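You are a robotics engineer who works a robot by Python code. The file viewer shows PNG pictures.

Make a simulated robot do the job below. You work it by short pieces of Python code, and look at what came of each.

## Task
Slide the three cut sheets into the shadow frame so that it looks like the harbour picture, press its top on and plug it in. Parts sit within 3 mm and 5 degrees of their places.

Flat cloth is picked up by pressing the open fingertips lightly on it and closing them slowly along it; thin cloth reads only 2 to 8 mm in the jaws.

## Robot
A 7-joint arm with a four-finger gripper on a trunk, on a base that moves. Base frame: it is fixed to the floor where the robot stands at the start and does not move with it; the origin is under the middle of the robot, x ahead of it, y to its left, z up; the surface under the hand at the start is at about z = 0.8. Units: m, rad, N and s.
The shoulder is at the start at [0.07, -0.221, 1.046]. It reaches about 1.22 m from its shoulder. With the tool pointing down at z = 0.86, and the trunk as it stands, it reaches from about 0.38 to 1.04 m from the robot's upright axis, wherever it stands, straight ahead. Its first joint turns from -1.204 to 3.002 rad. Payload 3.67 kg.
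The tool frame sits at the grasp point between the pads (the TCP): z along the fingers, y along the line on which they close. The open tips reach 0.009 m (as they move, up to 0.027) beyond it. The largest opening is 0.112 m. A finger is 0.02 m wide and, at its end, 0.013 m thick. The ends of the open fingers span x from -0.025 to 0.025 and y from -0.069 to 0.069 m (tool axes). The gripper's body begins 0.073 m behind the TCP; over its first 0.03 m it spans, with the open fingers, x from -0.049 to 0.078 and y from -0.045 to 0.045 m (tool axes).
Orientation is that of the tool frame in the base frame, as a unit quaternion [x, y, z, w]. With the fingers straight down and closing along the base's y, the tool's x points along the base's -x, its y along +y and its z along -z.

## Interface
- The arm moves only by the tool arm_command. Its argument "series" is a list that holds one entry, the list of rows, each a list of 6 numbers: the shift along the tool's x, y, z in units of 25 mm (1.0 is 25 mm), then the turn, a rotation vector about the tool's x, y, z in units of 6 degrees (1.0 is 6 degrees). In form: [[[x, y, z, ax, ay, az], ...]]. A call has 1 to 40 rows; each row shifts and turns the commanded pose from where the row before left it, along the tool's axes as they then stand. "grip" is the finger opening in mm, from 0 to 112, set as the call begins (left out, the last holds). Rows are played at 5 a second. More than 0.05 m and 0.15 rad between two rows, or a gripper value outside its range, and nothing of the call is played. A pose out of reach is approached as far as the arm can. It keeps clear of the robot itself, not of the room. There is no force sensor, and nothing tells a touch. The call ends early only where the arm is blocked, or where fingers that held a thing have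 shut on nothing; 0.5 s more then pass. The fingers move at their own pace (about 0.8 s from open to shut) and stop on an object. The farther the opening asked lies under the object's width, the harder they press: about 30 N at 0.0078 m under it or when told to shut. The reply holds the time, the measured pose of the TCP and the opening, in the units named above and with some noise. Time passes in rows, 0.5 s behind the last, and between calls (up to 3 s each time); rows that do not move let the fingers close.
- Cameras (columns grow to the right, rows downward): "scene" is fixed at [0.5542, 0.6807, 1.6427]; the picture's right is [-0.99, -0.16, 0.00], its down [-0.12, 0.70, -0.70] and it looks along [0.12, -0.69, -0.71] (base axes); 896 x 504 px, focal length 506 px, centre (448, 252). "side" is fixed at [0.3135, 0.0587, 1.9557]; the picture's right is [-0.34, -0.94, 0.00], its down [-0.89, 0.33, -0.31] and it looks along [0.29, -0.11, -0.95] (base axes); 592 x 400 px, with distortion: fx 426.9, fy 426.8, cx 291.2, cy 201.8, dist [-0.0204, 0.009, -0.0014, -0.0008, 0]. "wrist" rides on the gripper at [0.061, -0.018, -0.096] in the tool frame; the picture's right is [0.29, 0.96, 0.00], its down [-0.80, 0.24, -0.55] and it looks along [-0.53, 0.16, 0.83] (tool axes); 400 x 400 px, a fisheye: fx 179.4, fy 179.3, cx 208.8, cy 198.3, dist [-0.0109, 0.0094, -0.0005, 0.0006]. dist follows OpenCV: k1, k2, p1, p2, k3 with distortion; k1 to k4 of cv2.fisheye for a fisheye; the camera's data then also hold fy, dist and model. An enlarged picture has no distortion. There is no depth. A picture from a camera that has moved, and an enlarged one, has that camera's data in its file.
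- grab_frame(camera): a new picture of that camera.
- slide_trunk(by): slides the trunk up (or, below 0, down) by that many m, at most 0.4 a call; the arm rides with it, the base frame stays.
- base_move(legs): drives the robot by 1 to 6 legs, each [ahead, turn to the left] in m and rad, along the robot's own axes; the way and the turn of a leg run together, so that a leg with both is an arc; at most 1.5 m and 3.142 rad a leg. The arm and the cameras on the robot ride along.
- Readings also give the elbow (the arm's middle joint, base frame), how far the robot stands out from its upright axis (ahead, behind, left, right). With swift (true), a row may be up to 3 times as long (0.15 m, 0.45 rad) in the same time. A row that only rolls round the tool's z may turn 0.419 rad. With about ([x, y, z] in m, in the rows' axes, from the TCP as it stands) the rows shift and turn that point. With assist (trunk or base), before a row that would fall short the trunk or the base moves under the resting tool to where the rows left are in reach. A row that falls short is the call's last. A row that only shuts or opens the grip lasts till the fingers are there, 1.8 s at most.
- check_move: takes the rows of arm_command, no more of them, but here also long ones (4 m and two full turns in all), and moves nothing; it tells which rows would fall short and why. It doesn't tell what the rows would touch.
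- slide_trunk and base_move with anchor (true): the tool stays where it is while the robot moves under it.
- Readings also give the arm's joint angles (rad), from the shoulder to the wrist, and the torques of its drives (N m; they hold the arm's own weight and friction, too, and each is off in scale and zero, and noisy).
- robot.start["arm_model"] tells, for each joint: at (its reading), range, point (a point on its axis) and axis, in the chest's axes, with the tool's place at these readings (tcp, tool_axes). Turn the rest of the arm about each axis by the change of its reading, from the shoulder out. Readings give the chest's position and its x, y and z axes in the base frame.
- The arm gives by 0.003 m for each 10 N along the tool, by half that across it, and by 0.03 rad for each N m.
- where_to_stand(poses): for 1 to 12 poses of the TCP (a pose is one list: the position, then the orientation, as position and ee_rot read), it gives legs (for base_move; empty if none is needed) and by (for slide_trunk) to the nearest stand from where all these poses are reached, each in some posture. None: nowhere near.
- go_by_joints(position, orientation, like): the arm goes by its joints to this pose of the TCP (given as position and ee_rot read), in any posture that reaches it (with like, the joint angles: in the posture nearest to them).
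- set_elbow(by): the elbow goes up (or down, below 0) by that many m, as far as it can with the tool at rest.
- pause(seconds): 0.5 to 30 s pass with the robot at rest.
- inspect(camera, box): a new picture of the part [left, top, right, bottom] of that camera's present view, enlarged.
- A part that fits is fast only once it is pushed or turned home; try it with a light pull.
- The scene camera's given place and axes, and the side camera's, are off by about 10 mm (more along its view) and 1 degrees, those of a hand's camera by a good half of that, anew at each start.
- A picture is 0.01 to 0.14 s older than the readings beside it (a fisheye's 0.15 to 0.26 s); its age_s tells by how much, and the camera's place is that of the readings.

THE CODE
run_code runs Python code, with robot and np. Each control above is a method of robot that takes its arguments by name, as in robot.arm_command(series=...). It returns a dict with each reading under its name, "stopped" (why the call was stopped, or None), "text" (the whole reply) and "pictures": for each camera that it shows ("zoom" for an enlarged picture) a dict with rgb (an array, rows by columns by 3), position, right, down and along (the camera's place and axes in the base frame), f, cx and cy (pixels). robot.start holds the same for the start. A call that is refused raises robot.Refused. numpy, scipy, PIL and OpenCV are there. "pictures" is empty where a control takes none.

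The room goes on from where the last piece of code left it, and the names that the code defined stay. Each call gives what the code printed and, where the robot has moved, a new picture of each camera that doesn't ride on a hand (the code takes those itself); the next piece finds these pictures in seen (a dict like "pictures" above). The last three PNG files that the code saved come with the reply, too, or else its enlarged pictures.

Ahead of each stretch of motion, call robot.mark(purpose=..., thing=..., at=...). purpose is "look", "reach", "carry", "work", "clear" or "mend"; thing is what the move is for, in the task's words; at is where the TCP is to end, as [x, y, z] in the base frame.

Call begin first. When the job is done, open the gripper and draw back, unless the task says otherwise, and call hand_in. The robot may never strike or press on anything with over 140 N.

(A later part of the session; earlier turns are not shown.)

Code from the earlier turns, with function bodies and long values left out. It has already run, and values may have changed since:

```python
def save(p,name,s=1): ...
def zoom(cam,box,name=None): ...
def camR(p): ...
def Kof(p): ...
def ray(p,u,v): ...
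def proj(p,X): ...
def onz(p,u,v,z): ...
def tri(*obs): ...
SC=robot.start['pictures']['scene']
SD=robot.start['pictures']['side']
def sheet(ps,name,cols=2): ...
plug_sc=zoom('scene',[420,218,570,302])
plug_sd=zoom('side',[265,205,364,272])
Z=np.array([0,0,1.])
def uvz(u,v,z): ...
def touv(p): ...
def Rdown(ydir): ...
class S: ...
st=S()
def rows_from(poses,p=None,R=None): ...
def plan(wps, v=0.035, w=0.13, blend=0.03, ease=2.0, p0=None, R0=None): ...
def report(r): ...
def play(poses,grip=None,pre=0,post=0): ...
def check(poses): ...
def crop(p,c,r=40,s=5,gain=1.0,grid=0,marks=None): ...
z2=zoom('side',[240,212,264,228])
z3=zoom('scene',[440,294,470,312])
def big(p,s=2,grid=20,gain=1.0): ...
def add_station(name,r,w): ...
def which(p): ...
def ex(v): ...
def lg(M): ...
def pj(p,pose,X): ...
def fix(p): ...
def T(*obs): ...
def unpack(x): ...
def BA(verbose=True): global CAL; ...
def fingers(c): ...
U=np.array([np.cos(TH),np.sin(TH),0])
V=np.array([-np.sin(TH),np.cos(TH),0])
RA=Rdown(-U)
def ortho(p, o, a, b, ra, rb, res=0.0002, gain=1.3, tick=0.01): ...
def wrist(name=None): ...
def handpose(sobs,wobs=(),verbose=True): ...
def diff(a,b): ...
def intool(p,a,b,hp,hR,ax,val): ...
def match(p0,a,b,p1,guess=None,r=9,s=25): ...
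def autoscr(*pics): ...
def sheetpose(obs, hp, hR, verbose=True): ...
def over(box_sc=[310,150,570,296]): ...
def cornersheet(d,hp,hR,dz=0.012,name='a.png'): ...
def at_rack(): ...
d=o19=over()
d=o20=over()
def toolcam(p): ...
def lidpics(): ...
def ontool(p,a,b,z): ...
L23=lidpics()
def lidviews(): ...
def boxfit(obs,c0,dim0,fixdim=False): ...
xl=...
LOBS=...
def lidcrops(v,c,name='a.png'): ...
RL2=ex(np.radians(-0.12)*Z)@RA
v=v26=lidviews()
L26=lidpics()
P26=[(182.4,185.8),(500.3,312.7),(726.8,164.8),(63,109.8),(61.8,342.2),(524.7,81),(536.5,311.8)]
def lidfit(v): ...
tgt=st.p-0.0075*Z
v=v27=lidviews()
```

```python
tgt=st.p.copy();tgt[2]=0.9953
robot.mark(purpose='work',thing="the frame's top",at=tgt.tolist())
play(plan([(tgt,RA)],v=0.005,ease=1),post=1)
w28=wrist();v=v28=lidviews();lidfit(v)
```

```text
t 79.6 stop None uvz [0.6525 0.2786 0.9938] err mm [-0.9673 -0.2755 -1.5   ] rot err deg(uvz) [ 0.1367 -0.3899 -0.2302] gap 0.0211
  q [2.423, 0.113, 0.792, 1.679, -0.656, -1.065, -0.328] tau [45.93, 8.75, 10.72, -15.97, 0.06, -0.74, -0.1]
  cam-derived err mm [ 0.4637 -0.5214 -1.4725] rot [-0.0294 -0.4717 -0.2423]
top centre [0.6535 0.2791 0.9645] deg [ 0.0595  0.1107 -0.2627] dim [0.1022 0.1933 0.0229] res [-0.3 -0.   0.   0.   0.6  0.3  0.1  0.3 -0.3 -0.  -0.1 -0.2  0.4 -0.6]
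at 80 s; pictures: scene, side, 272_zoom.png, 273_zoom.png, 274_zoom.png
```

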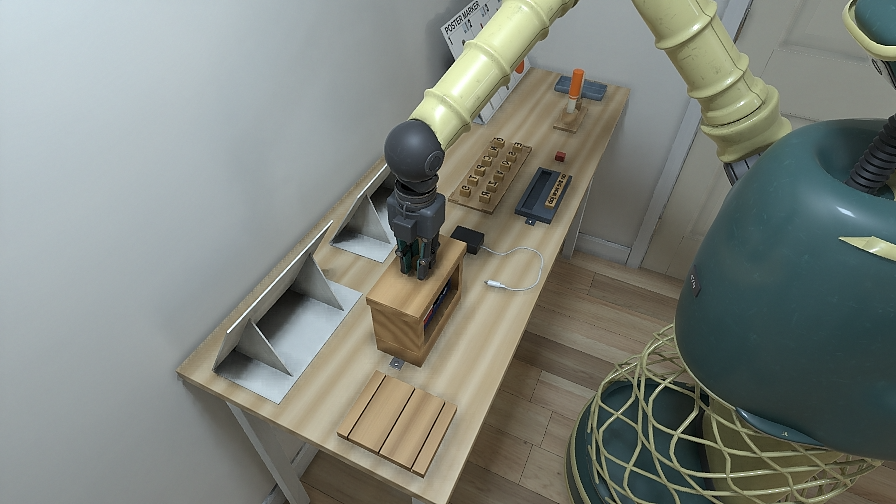

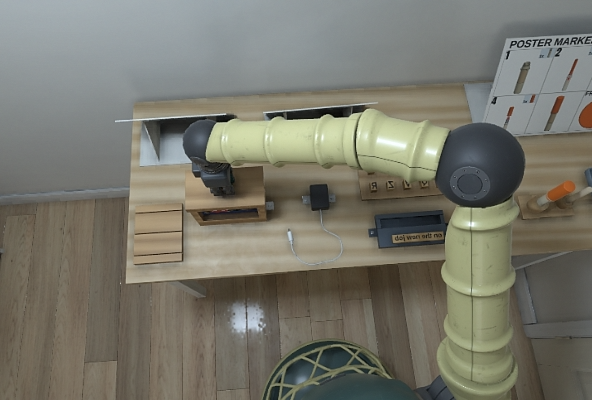

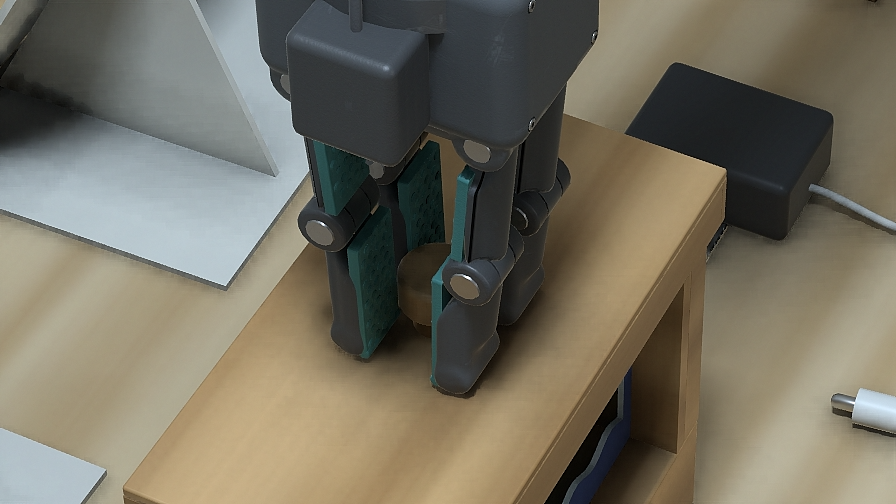

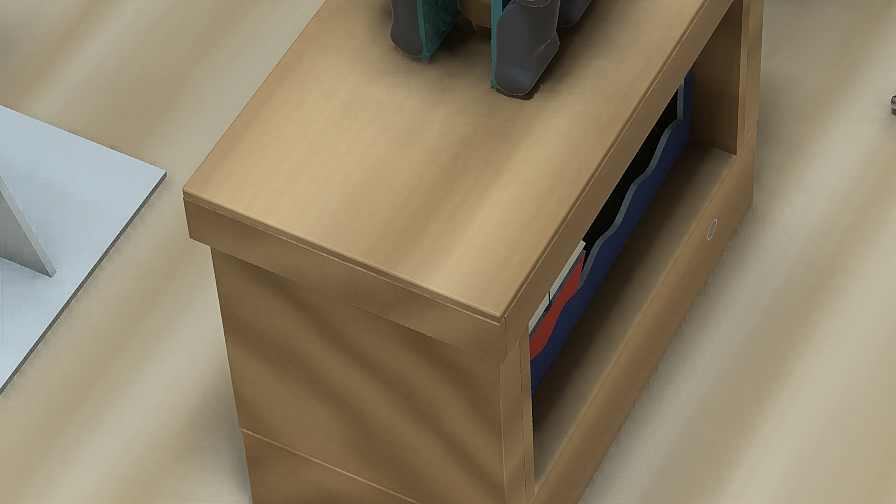

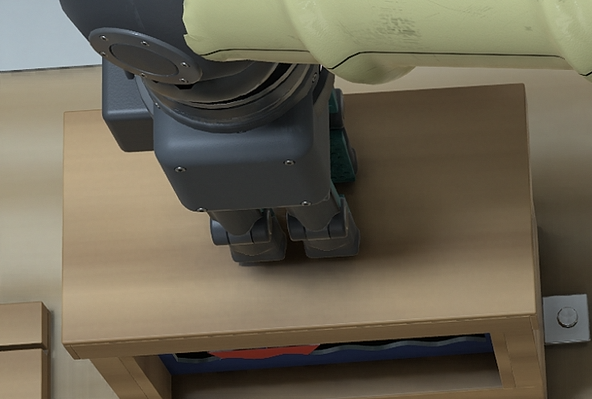

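```python
tgt=st.p+0.0013*Z
play([(tgt,RA)],post=1)
v=v29=lidviews();lidfit(v)
sock_sc=zoom('scene',[380,262,530,346])
sheet([crop(plug_sc,(440,400),70,5,1.1,10),crop(plug_sd,(152,190),70,5,1.1,10),crop(o20['w'],(340,105),70,5,1.1,10),crop(z2,(302,196),35,10,1.4,10),crop(z3,(435,255),35,10,1.4,10),crop(o19['w'],(262,175),70,5,1.1,10)],'a.png',3)
print('socket',T((z2,302,196),(z3,435,255)))
```

```text
t 80.7 stop None uvz [0.6513 0.2761 0.9971] err mm [-2.2135 -2.8185  0.5   ] rot err deg(uvz) [-0.0464 -0.2521 -0.0697] gap 0.0211
  q [2.424, 0.117, 0.796, 1.677, -0.653, -1.073, -0.333] tau [43.52, 7.75, 10.3, -15.24, 0.09, -0.38, 0.16]
top centre [0.6529 0.2784 0.9691] deg [ 0.0349  0.3173 -0.0789] dim [0.1022 0.1933 0.0229] res [-0.7 -0.2 -0.2  0.1  0.4  0.   0.2  0.4 -0.5  0.5 -0.3  0.3  1.  -0.5]
socket (array([0.6055, 0.2239, 0.8272]), [0.0001, 0.0001])
at 81 s; pictures: scene, side
```

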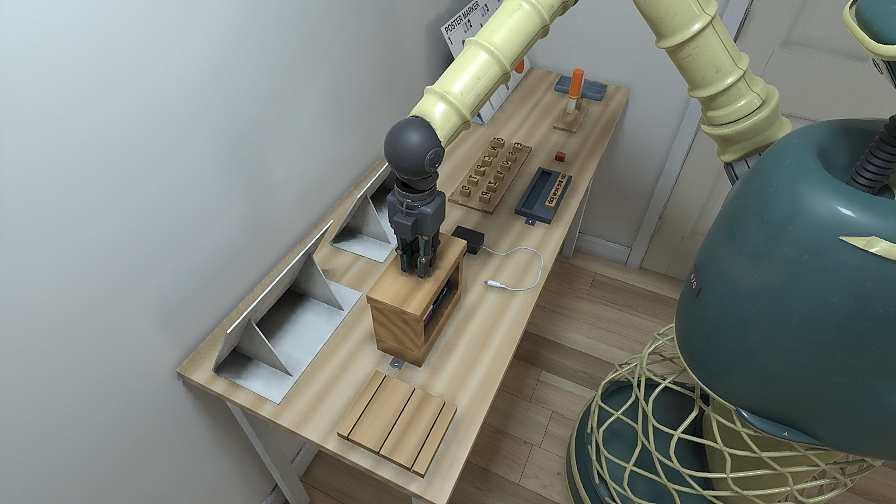

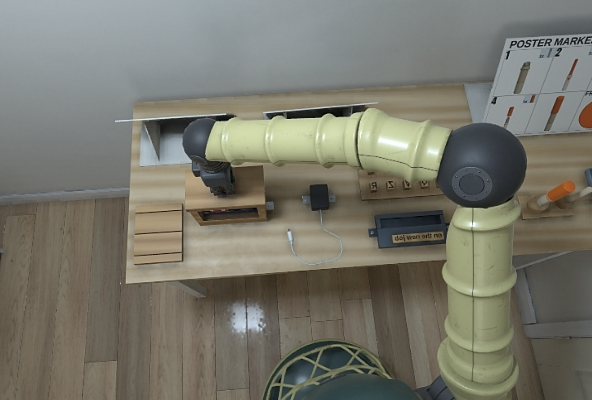

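```python
up=st.p.copy();up[2]=1.017
tgt=uvz(0.6535,0.2789,0.9995)
robot.mark(purpose='mend',thing="the frame's top",at=tgt.tolist())
a_=plan([(up,RL2)],v=0.008,ease=1);play(a_+plan([(tgt,RL2)],v=0.006,ease=1,p0=up,R0=RL2))
w30=wrist();v=v30=lidviews();lidcrops(v,[0.6536,0.2790,0.9715])
```

```text
t 82.5 stop None uvz [0.6534 0.2765 1.0003] err mm [-0.1399 -2.4309  0.8   ] rot err deg(uvz) [-0.1605 -0.0224 -0.1102] gap 0.0211
  q [2.428, 0.113, 0.792, 1.67, -0.644, -1.079, -0.339] tau [44.74, 8.16, 10.63, -15.89, -0.26, -0.05, -0.01]
  cam-derived err mm [-0.52   -0.5489 -0.6107] rot [-0.1642 -0.1237 -0.1861]
b 1 1 1 [179.6081 174.0821]
b -1 1 1 [500.4432 300.7278]
a -1 -1 1 [726.1619 151.2548]
s 1 1 1 [ 58.7963 105.3368]
s -1 1 1 [ 58.0686 338.9648]
s 1 -1 1 [522.215   74.0719]
s -1 -1 1 [535.8521 305.4912]
at 83 s; pictures: scene, side, a.png
```

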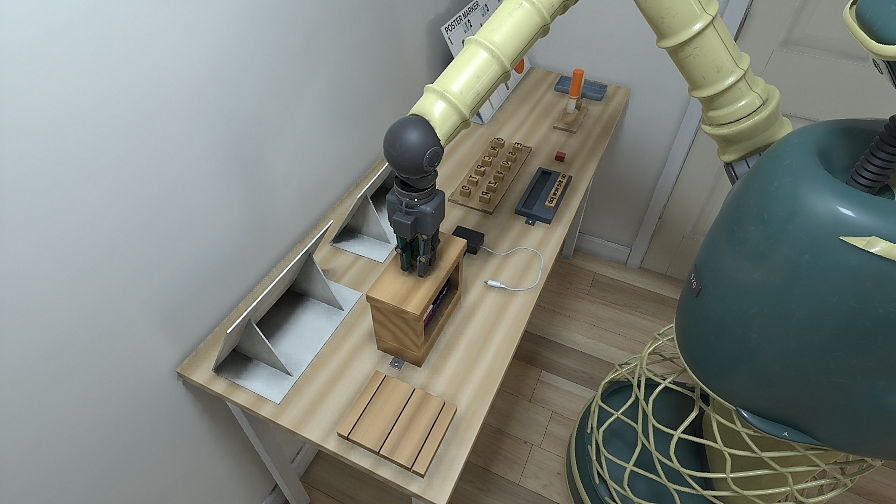

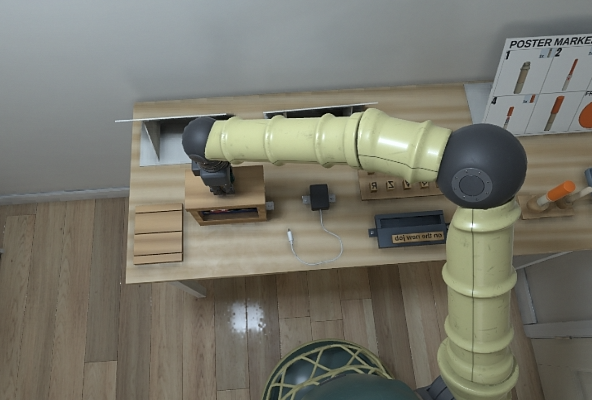

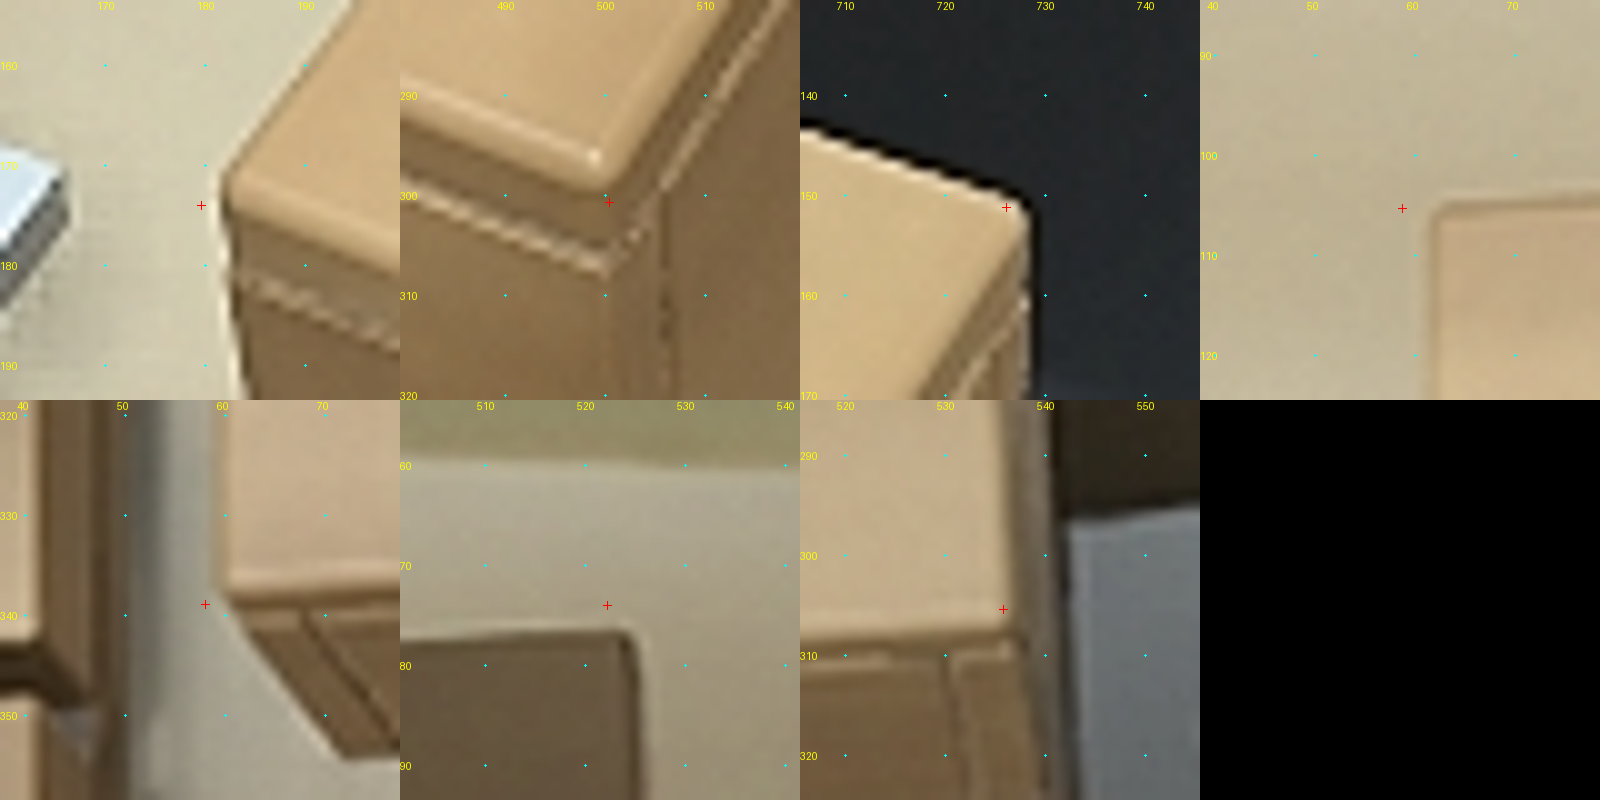

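```python
RL3=ex(np.radians(0.22)*Z)@RA
pA=st.p+uvz(0.0003,0.0007,-0.0012);tgt=pA.copy();tgt[2]=0.9755
robot.mark(purpose='work',thing="the frame's top",at=tgt.tolist())
play([(pA,RL3)]+plan([(tgt,RL3)],v=0.0035,ease=1,p0=pA,R0=RL3),post=1)
w31=wrist();v=v31=lidviews();lidcrops(v,[0.6536,0.2790,0.9640]);lidfit(v)
sheet([crop(plug_sc,(440,400),70,5,1.1,10),crop(plug_sd,(152,190),70,5,1.1,10),crop(o20['w'],(340,105),70,5,1.1,10),crop(z2,(302,196),35,10,1.4,10),crop(z3,(435,255),35,10,1.4,10),crop(o19['w'],(262,175),70,5,1.1,10)],'plug.png',3)
```

```text
t 84.6 stop None uvz [0.6528 0.2771 0.9915] err mm [-1.0453 -2.4724 16.    ] rot err deg(uvz) [ 0.0229 -0.1604 -0.0378] gap 0.0209
  q [2.409, 0.115, 0.796, 1.672, -0.66, -1.072, -0.335] tau [20.81, -2.15, 2.3, 0.06, 0.14, -0.22, 0.11]
  cam-derived err mm [-0.2522  0.2247 17.6246] rot [ 0.0555 -0.1096 -0.1382]
b 1 1 1 [182.4119 190.7856]
b -1 1 1 [501.262  317.2008]
a -1 -1 1 [725.259  168.1595]
s 1 1 1 [ 62.9481 112.2259]
s -1 1 1 [ 62.3538 344.4571]
s 1 -1 1 [523.2636  81.1338]
s -1 -1 1 [536.8395 311.184 ]
top centre [0.6534 0.2791 0.9645] deg [0.0808 0.1025 0.2198] dim [0.1022 0.1933 0.0229] res [-0.2 -0.2  0.   0.2  0.2  0.1  0.1  0.3 -0.5 -0.  -0.1  0.1  0.6 -0.4]
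at 85 s; pictures: scene, side, a.png
```

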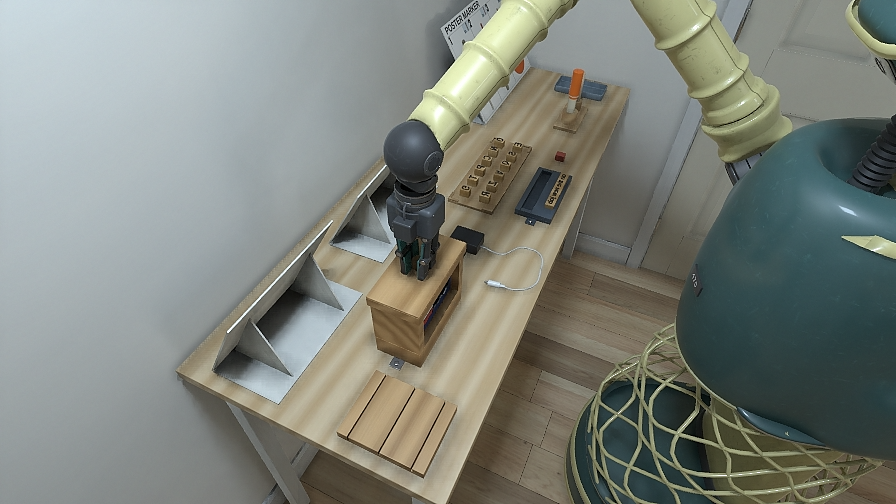

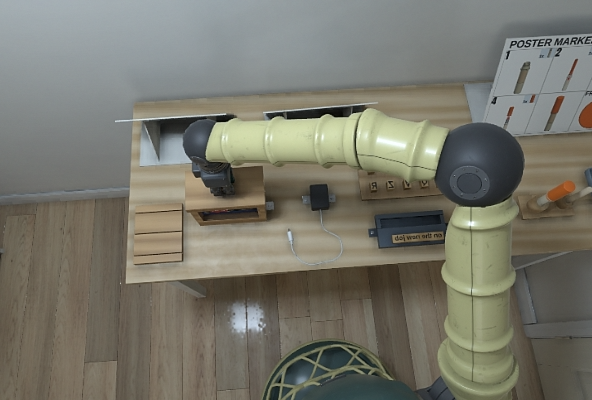

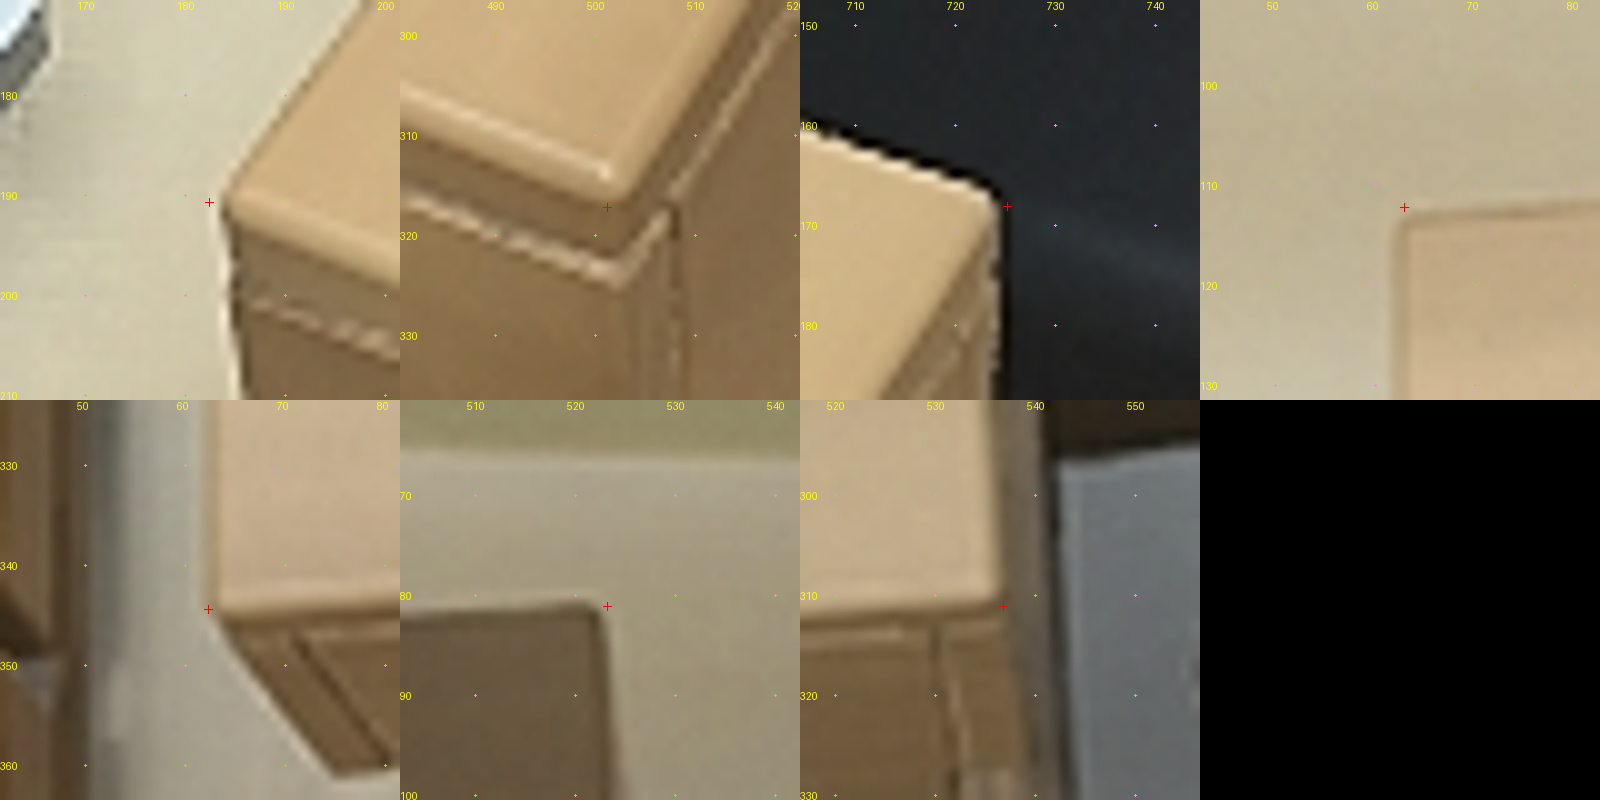

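```python
L31=lidpics()
for L in(L23,L26,L31):
    a=match(L23[0],212,158,L[0],r=14,s=40);b=match(L23[1],219,197,L[1],r=14,s=40)
    print(np.round(a,2),np.round(b,2))
sheet([L26[0],L26[1],L26[3],L31[0],L31[1],L31[3]],'a.png',3)
sheet([crop(plug_sc,(440,400),70,5,1.1,10),crop(plug_sd,(152,190),70,5,1.1,10),crop(o20['w'],(340,105),70,5,1.1,10),crop(o19['w'],(262,175),70,5,1.1,10)],'b.png',2)
sheet([crop(z2,(302,196),35,8,1.4,10),crop(z3,(435,255),35,8,1.4,10)],'c.png',2)
```

```text
[212.01 158.01   1.  ] [219. 197.   1.]
[210.15 157.94   0.26] [218.21 198.01   0.83]
[206.15 147.94   0.27] [228.84 191.41   0.72]
at 85 s; pictures: a.png, b.png, c.png
```

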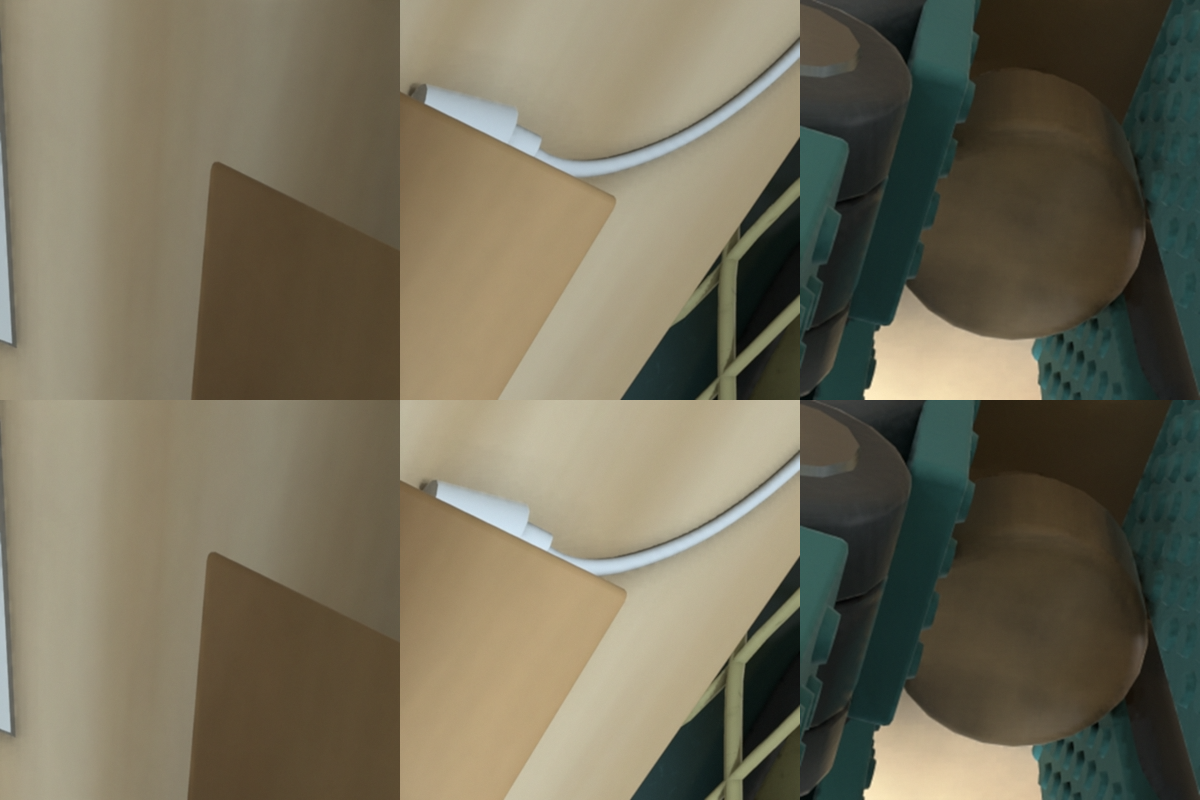

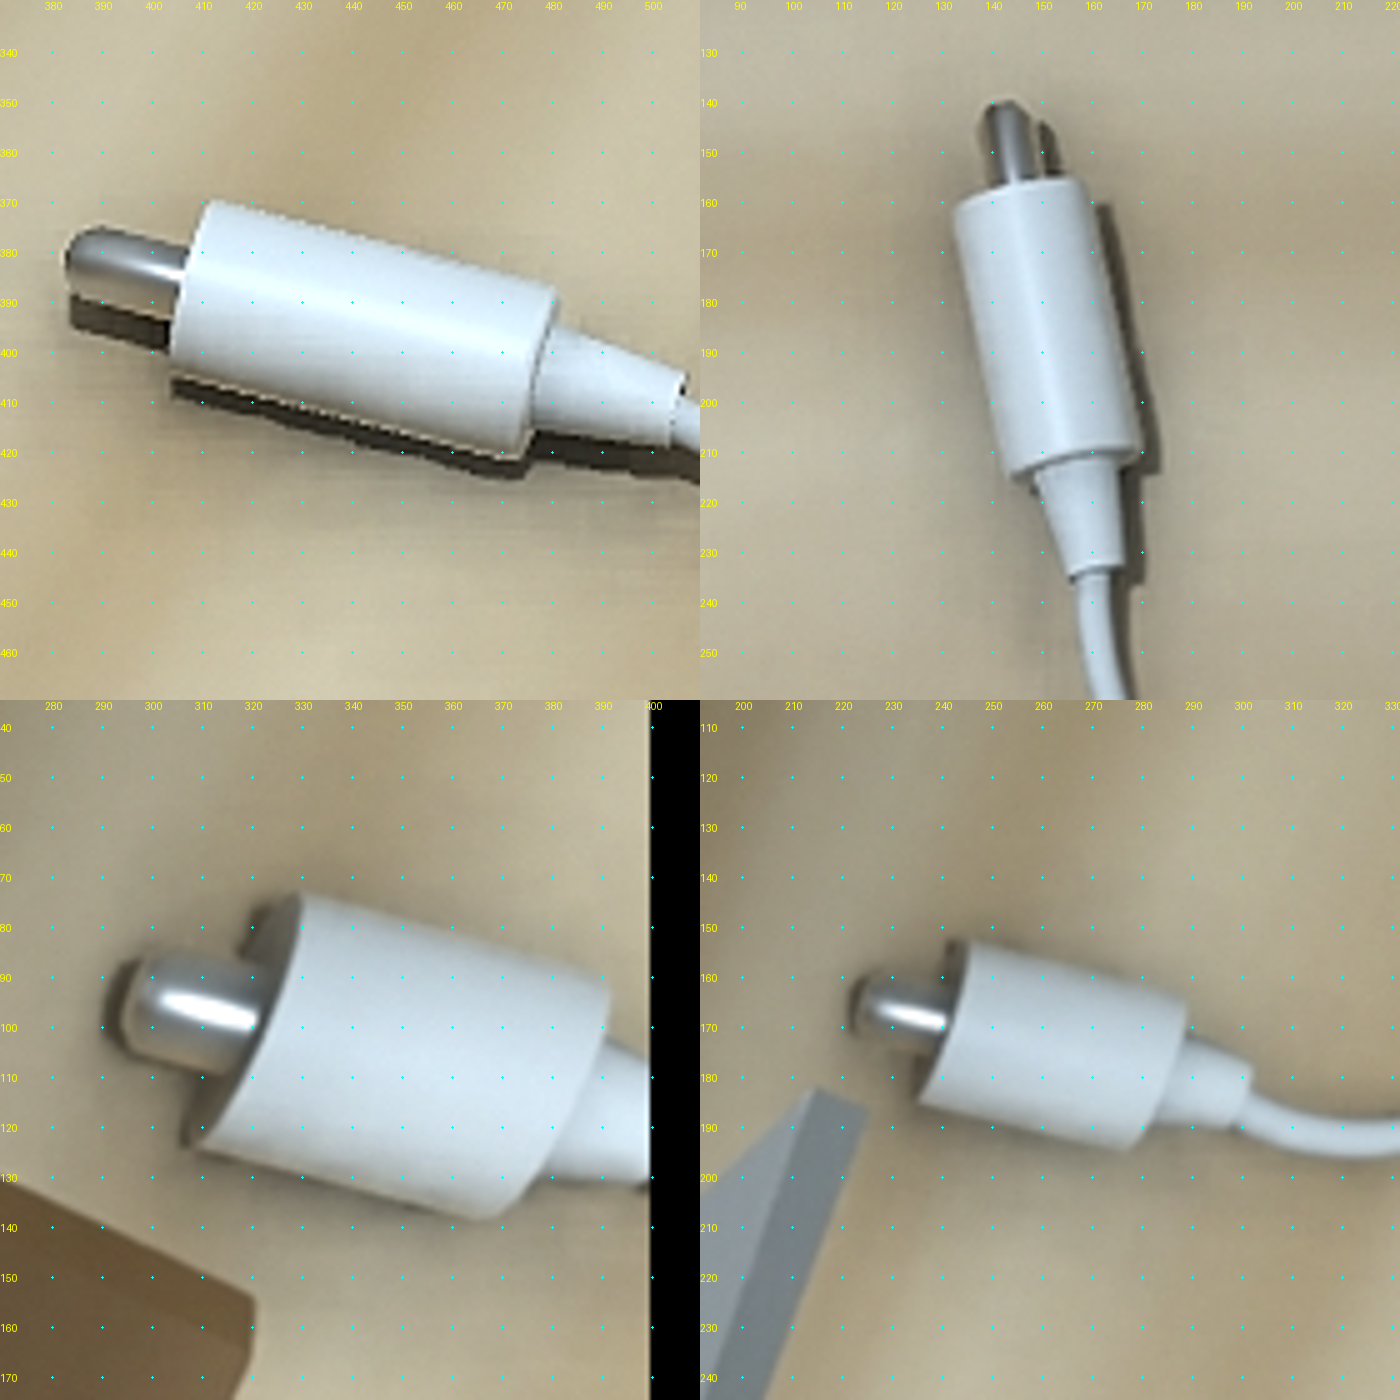

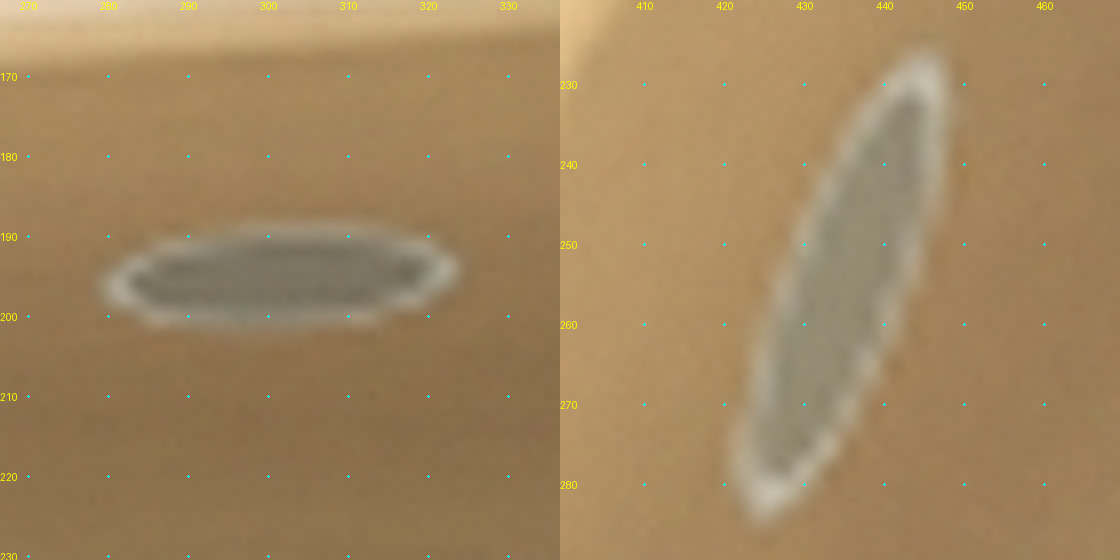

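```python
tgt=st.p.copy();tgt[2]=0.9928
robot.mark(purpose='work',thing="the frame's top",at=tgt.tolist())
play(plan([(tgt,RL3)],v=0.005,ease=1.5),post=1)
w32=wrist();v=v32=lidviews();lidfit(v);print(st.r['text'])
tipP,e1=T((plug_sc,383,381.5),(plug_sd,141.8,141.5));frP,e2=T((plug_sc,408,386.7),(plug_sd,145,158.7));reP,e3=T((plug_sc,476.5,404),(plug_sd,156.2,212.5))
print(tipP,frP,reP,e1,e2,e3,np.linalg.norm(frP-reP),np.linalg.norm(tipP-frP),np.degrees(np.arctan2(*(tipP-reP)[[1,0]])))
print('socket',T((z2,301.8,195),(z3,435,255.3)))
cab=[(161,235),(170,275),(200,318),(245,348),(290,354),(350,340),(410,327),(448,300),(460,260),(450,205),(415,175),(360,150),(340,110),(336,60),(331,28)]
cp=np.array([touv(onz(fix(plug_sd),a,b,0.802)) for a,b in cab]);print(cp[:,:2].T,np.linalg.norm(np.diff(cp,axis=0),axis=1).sum())
```

```text
t 86.1 stop None uvz [0.6528 0.2771 0.9915] err mm [-1.0453 -2.4724 -1.3   ] rot err deg(uvz) [-0.0916  0.0687 -0.0378] gap 0.0209
  q [2.416, 0.115, 0.794, 1.676, -0.654, -1.07, -0.337] tau [44.62, 7.64, 9.77, -16.73, -0.48, -0.21, -0.02]
  cam-derived err mm [-0.2388  0.2884  0.2972] rot [ 0.0021 -0.0161 -0.1434]
top centre [0.6534 0.2791 0.9645] deg [0.0737 0.1172 0.2219] dim [0.1022 0.1933 0.0229] res [-0.4 -0.2  0.1  0.2  0.2  0.   0.1  0.3 -0.5  0.  -0.1  0.1  0.6 -0.4]
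time_s: 86.1
position: [0.7039, 0.0861, 0.9915]
ee_rot: [-0.603, 0.798, 0.0, -0.001]
finger_gap: 0.0209
joint angles: [2.416, 0.115, 0.794, 1.676, -0.654, -1.07, -0.337]
joint torques: [44.62, 7.64, 9.77, -16.73, -0.48, -0.21, -0.02]
elbow: [0.4352, -0.2556, 1.4185]
joints allow a turn about the tool's z of: [2.094, -2.967]
trunk travel left (down, up): [-0.495, 0.345]
robot x, y, heading: [-0.0024, -0.0029, -0.0]
stands out: [0.769, 0.28, 0.3, 0.338]
chest position: [0.0002, 0.0003, 1.0478]
chest axes: [[1.0, 0.0001, -0.0003], [-0.0001, 1.0, 0.0001], [0.0003, -0.0001, 1.0]]
[0.5785 0.1264 0.8053] [0.5695 0.1256 0.8064] [0.544  0.1223 0.8061] [0.0002, 0.0002] [0.0001, 0.0001] [0.0002, 0.0002] 0.025753468728376062 0.009095624124699631 6.8351172135924365
socket (array([0.6056, 0.2239, 0.8272]), [0.0, 0.0])
[[ 0.534   0.515   0.4941  0.4788  0.4745  0.4789  0.4828  0.4939  0.512   0.5382  0.5536  0.5675  0.5875  0.612   0.6279]
 [ 0.1208  0.1181  0.1059  0.0866  0.0664  0.0384  0.0105 -0.0082 -0.0158 -0.0141  0.0006  0.0249  0.0324  0.0319  0.0327]] 0.3240281314228176
at 86 s; pictures: scene, side, 300_zoom.png, 301_zoom.png, 302_zoom.png
```

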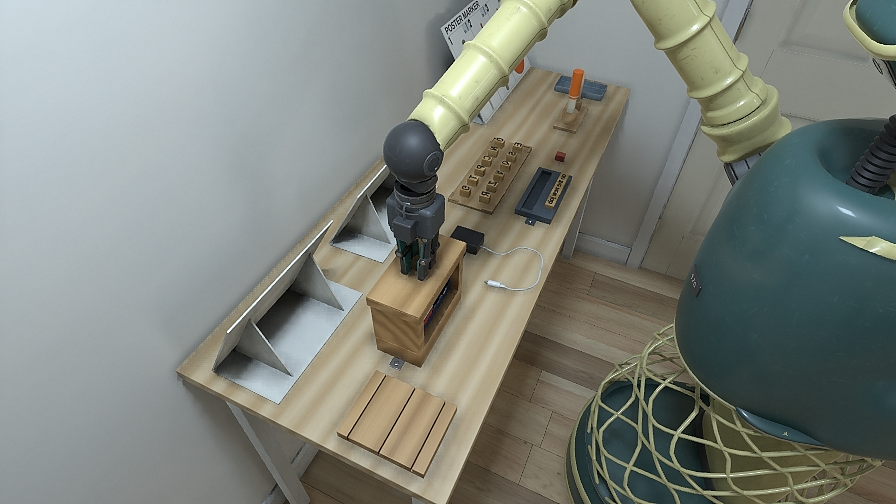

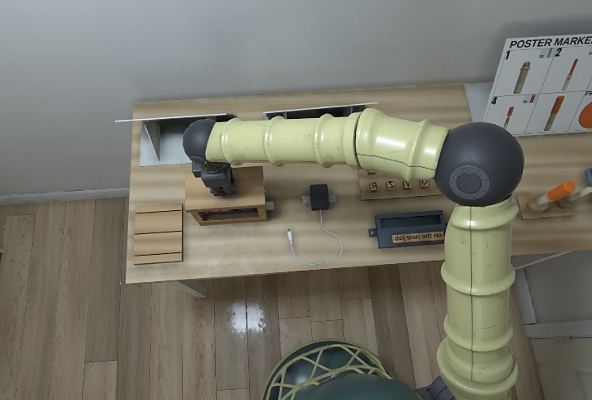

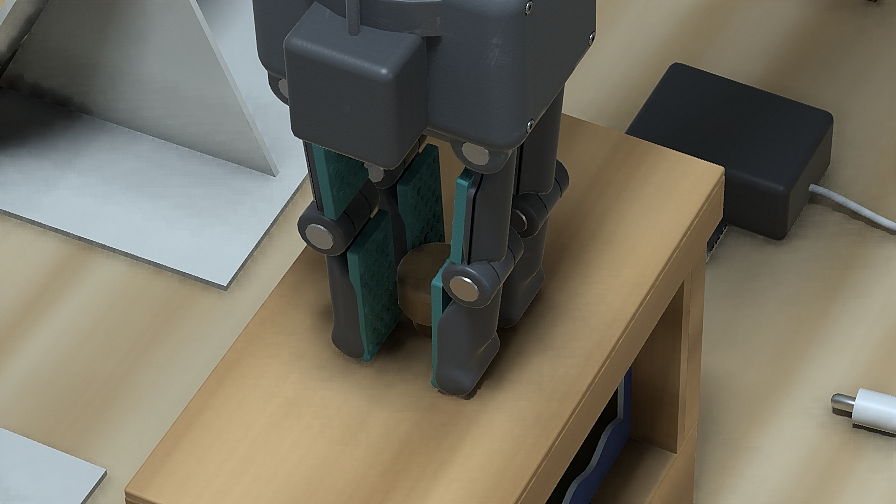

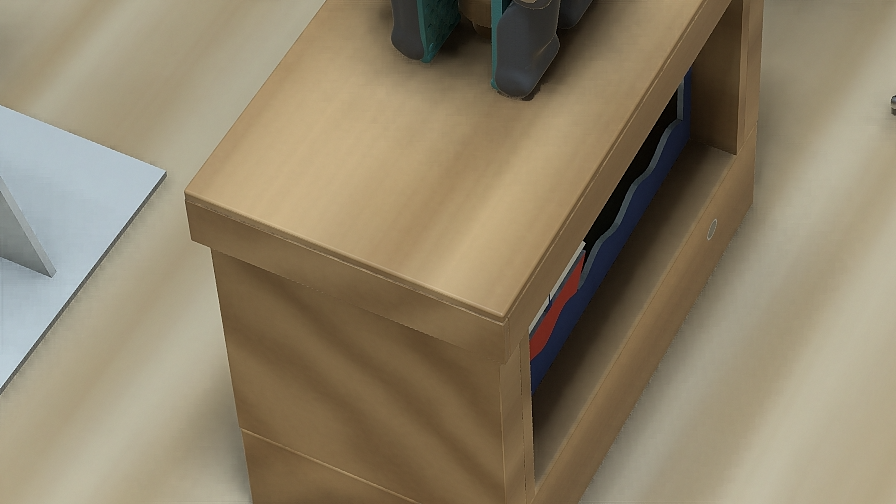

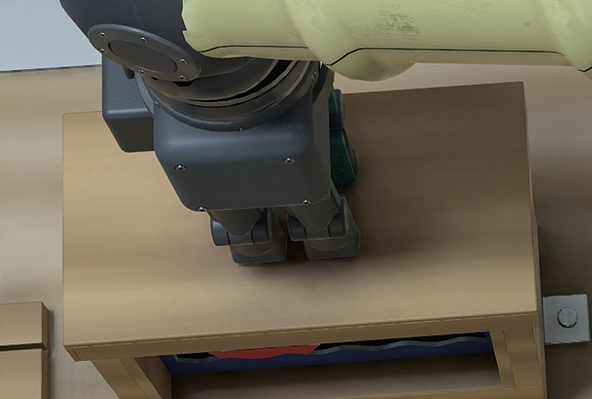

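```python
yawP=np.radians(7.0);aP=np.cos(yawP)*U+np.sin(yawP)*V
RP=ex(yawP*Z)@Rdown(V)
pick=uvz(frP[0],frP[1],0.8280)-0.032*aP-0.0004*U
BETA=np.radians(52);RI=ex(BETA*U)@Rdown(V)
SOCK=uvz(0.6058,0.2239,0.8272);tipT=np.array([-0.041,0,0.0222])
pre=SOCK-0.008*U-RI@tipT
p0=st.p.copy();p0[2]=1.045
Rm=ex(np.radians(-55)*Z)@RA
wp=[(p0,RL3,0.02),(uvz(0.555,0.15,1.03),Rm),(pick+0.08*Z,RP),(pick+0.018*Z,RP,0.025)]
psA=plan(wp,blend=0.025,ease=1.5)
psB=plan([(pick,RP),(pick+0.035*Z,RP),(pre,RI),(pre+0.02*U,RI)],p0=wp[-1][0],R0=RP,blend=0)
check(psA+psB)
for p,R in psA: print(touv(p),round(np.degrees(lg(R@RA.T))[2],1))
```

```text
30 every row is in reach
[0.6538 0.2796 1.0007] 0.2
[0.6538 0.2796 1.0166] 0.2
[0.652  0.2772 1.034 ] 0.2
[0.6451 0.2681 1.0422] -4.0
[0.6331 0.2524 1.0419] -11.4
[0.6199 0.2351 1.0398] -18.7
[0.6066 0.2177 1.0378] -26.1
[0.5934 0.2004 1.0358] -33.5
[0.5802 0.1831 1.0338] -40.9
[0.5665 0.1651 1.0314] -48.3
[0.5553 0.15   1.02  ] -55.7
[0.5499 0.1418 0.9949] -63.1
[0.5453 0.1344 0.9627] -70.5
[0.5406 0.127  0.9307] -77.8
[0.5379 0.1226 0.903 ] -83.0
[0.5373 0.1217 0.8757] -83.0
[0.5373 0.1217 0.8559] -83.0
[0.5373 0.1217 0.846 ] -83.0
at 86 s; pictures: scene, side
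```

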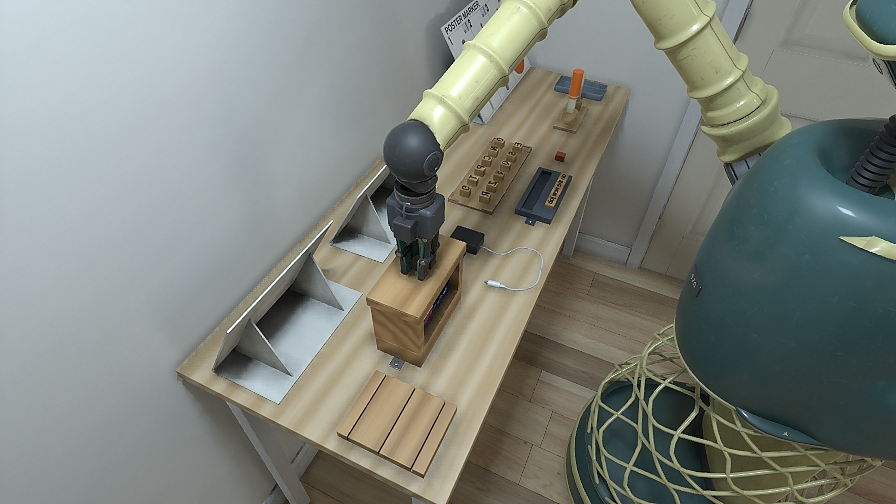

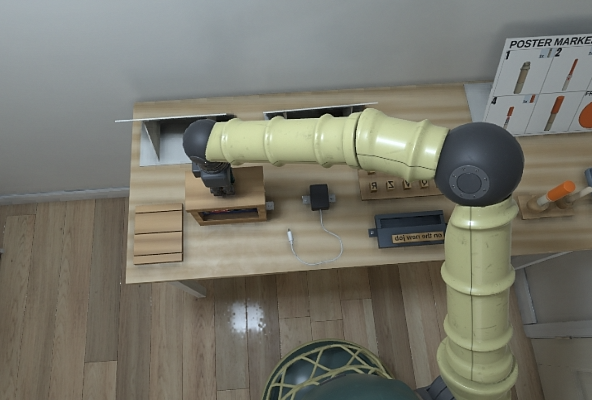

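```python
robot.mark(purpose='clear',thing="the frame's top",at=p0.tolist())
play([],grip=32,post=1)
robot.mark(purpose='reach',thing='plug',at=pick.tolist())
play(psA)
w33=wrist();w33a=zoom('wrist',[175,130,275,230])
c=proj(fix(SC),st.p)[0];g33_sc=zoom('scene',[int(c[0])-75,int(c[1])-52,int(c[0])+75,int(c[1])+32])
c=proj(fix(SD),st.p)[0];g33_sd=zoom('side',[int(c[0])-50,int(c[1])-34,int(c[0])+49,int(c[1])+33])
sheet([big(w33),big(w33a)],'a.png');sheet([g33_sc,g33_sd],'b.png')
v33=lidviews();lidfit(v33)
```

```text
t 86.7 stop None uvz [0.6536 0.2781 0.9932] err mm [-0.1814 -1.4959  0.4   ] rot err deg(uvz) [-0.0916  0.0687 -0.0378] gap 0.032
  q [2.416, 0.115, 0.794, 1.674, -0.654, -1.072, -0.339] tau [44.0, 6.95, 10.27, -15.69, -0.43, -0.13, -0.05]
t 90.7 stop None uvz [0.5363 0.1201 0.8463] err mm [-1.0491 -1.6092  0.3   ] rot err deg(uvz) [0.0665 0.2474 0.0832] gap 0.032
  q [2.637, -0.072, 0.394, 2.211, -0.29, -0.454, 0.799] tau [34.27, 8.94, 2.92, -10.05, -0.31, 0.01, 0.02]
  cam-derived err mm [-1.2545 -0.2607  1.4496] rot [0.0351 0.1644 0.0322]
top centre [0.6536 0.2791 0.9645] deg [0.0452 0.0734 0.261 ] dim [0.1022 0.1933 0.0229] res [-0.4 -0.2 -0.1  0.1  0.7  0.2  0.2  0.3 -0.2 -0.1 -0.7  0.2  0.8 -0.8]
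at 91 s; pictures: scene, side, a.png, b.png
```

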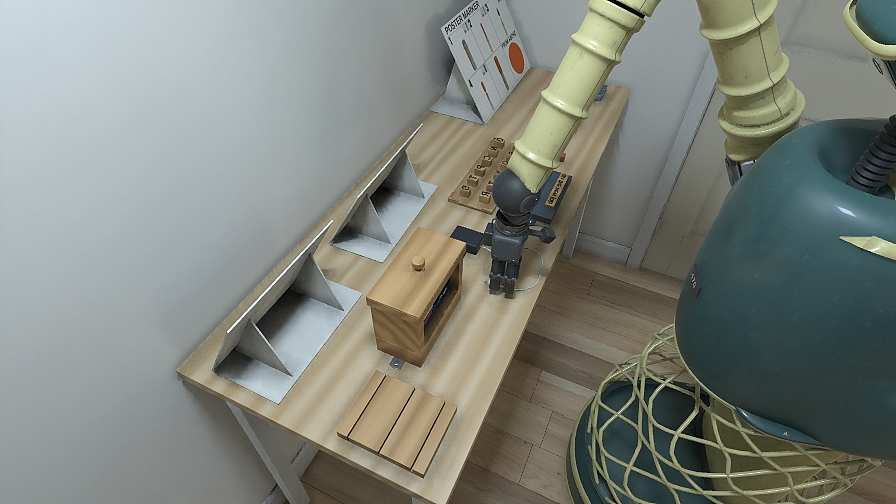

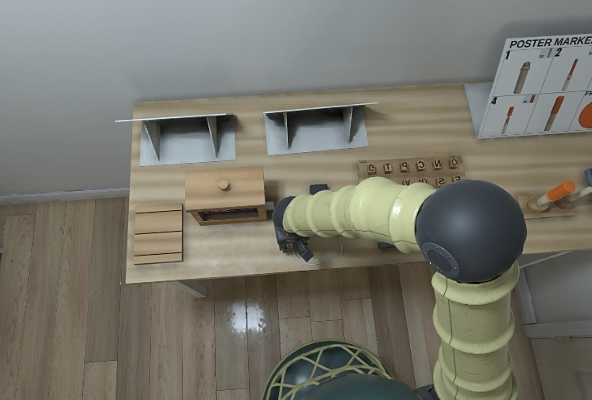

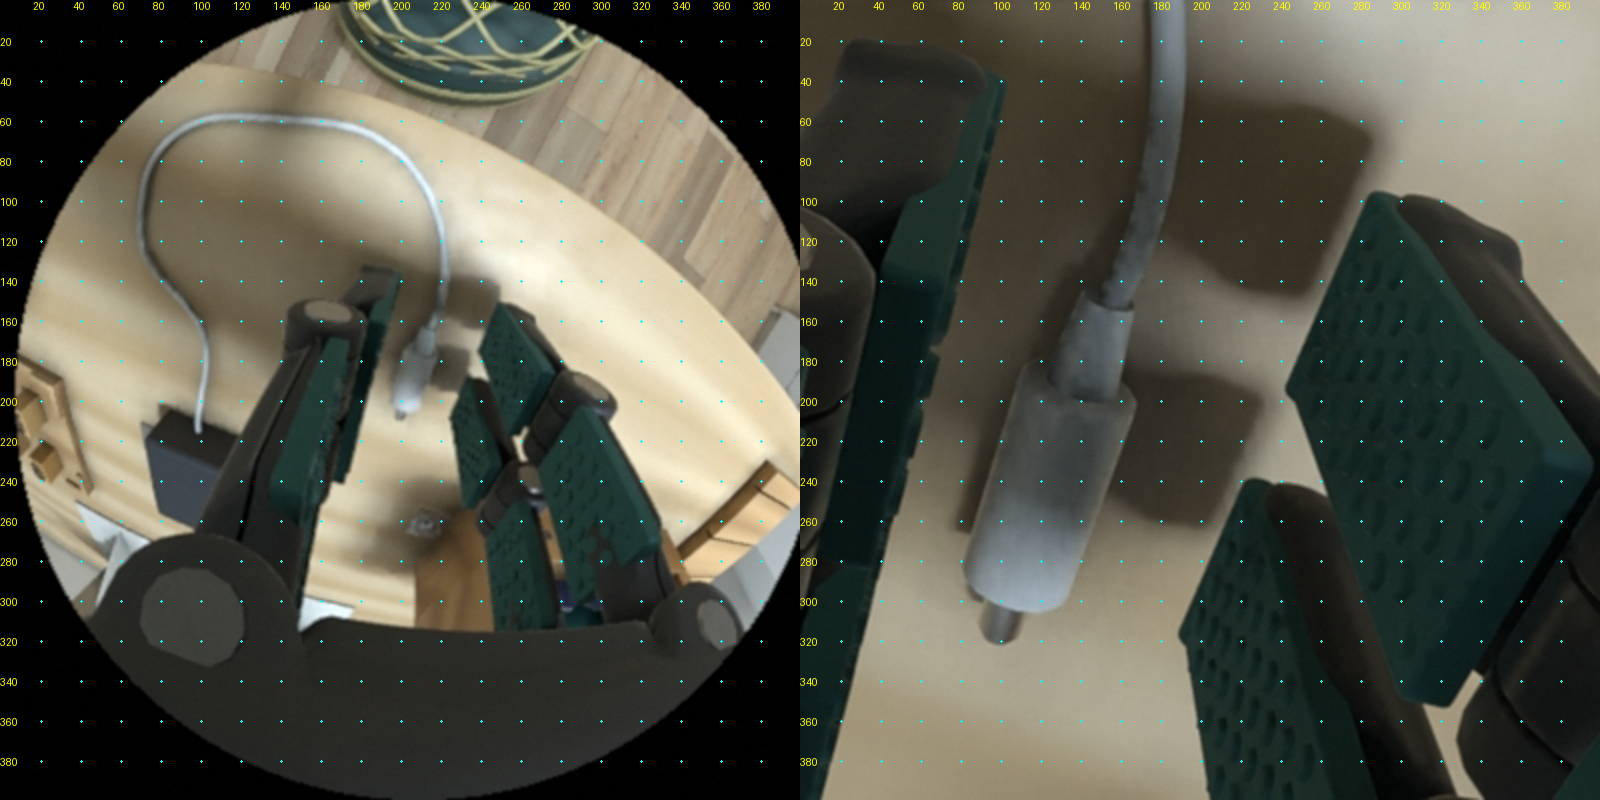

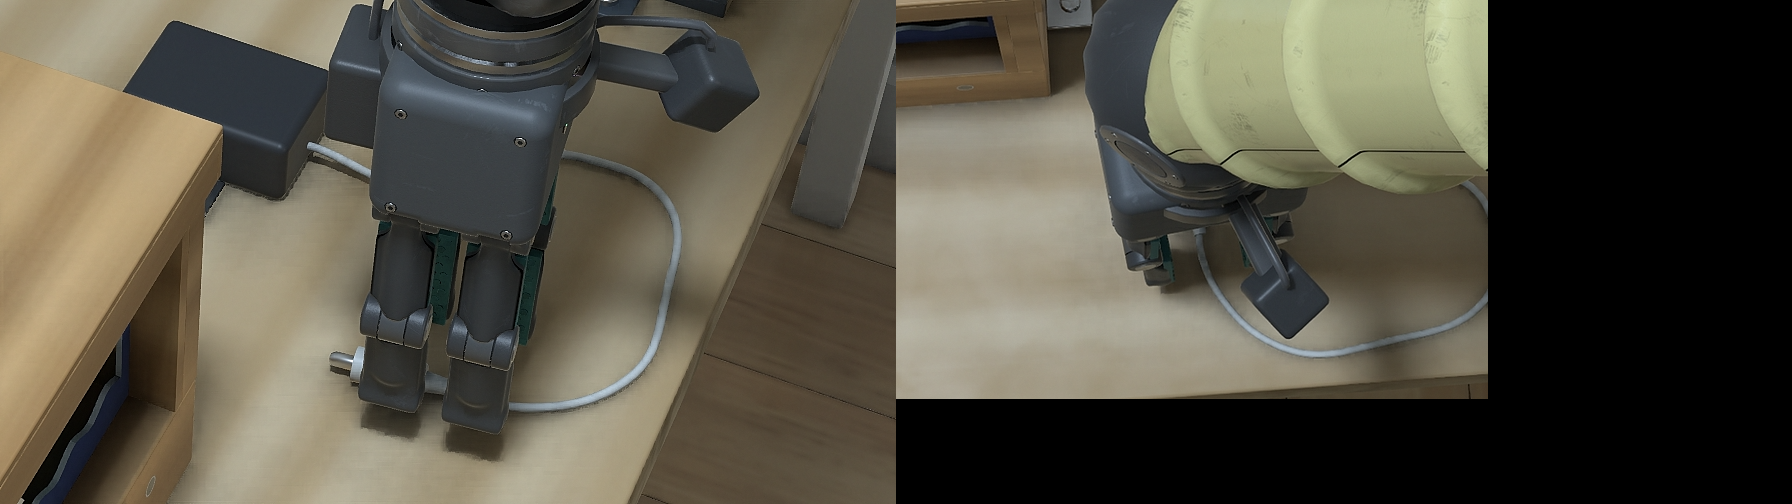

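```python
hp,hR=handpose([(g33_sc,-1,1,401,114),(g33_sc,1,1,520,141.5),(g33_sc,-1,0,390.5,207),(g33_sc,1,0,506,235)],[(w33a,uvz(*reP),139,193),(w33a,uvz(*frP),107.5,290)])
for X in(tipP,frP,reP):print(hR.T@(uvz(*X)-hp))
for a,b in((139,193),(107.5,290),(99,315)):print(ontool(w33a,a,b,hp[2]-0.8063))
```

```text
hand [0.5368 0.1216 0.8468] off mm [-0.5631 -0.1111  0.8178] deg [-0.007   0.0379  0.0921] res [-0.5 -0.5 -0.2  0.1 -0.4 -0.6 -0.5 -0.9 -0.6  1.8 -0.6  0.4]
[-0.042  -0.0003  0.0415]
[-0.033  -0.0001  0.0404]
[-0.0072 -0.0002  0.0407]
[-0.0067 -0.0002  0.0405]
[-0.0329  0.0001  0.0405]
[-0.0406  0.      0.0405]
at 91 s; pictures: none, as the robot has not moved
```

```python
tgt=st.p+0.0008*U-0.0186*Z
robot.mark(purpose='reach',thing='plug',at=tgt.tolist())
play(plan([(tgt,RP)],v=0.007,ease=1))
play([],grip=0,post=3)
robot.mark(purpose='carry',thing='plug',at=pre.tolist())
play(plan([(st.p+0.018*Z,RP)],v=0.007,ease=1))
w34=wrist();w34a=zoom('wrist',[175,150,265,240])
g34_sc=zoom('scene',[430,230,580,314])
sheet([big(w34),big(w34a,gain=1.4)],'a.png');save(g34_sc,'b.png',2)
```

```text
t 91.9 stop None uvz [0.5364 0.1205 0.8277] err mm [-1.7673 -1.1696  0.3   ] rot err deg(uvz) [0.0894 0.1352 0.0832] gap 0.032
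  q [2.606, -0.087, 0.386, 2.211, -0.302, -0.419, 0.808] tau [34.32, 9.6, 2.52, -10.02, -0.3, -0.03, 0.03]
t 93.1 stop None uvz [0.5366 0.1204 0.8276] err mm [-1.5199 -1.3066  0.2   ] rot err deg(uvz) [0.0894 0.1352 0.0832] gap 0.0126
  q [2.606, -0.086, 0.384, 2.211, -0.302, -0.419, 0.808] tau [34.85, 9.42, 2.21, -10.26, -0.32, -0.07, 0.01]
t 94.3 stop None uvz [0.5373 0.1205 0.8451] err mm [-0.8195 -1.2094 -0.3   ] rot err deg(uvz) [0.0894 0.1352 0.0832] gap 0.0126
  q [2.637, -0.07, 0.394, 2.211, -0.295, -0.454, 0.801] tau [32.53, 9.46, 2.62, -10.92, -0.17, -0.05, 0.01]
  cam-derived err mm [-1.0294  0.2112  1.6095] rot [0.0926 0.2294 0.076 ]
at 94 s; pictures: scene, side, a.png, b.png
```

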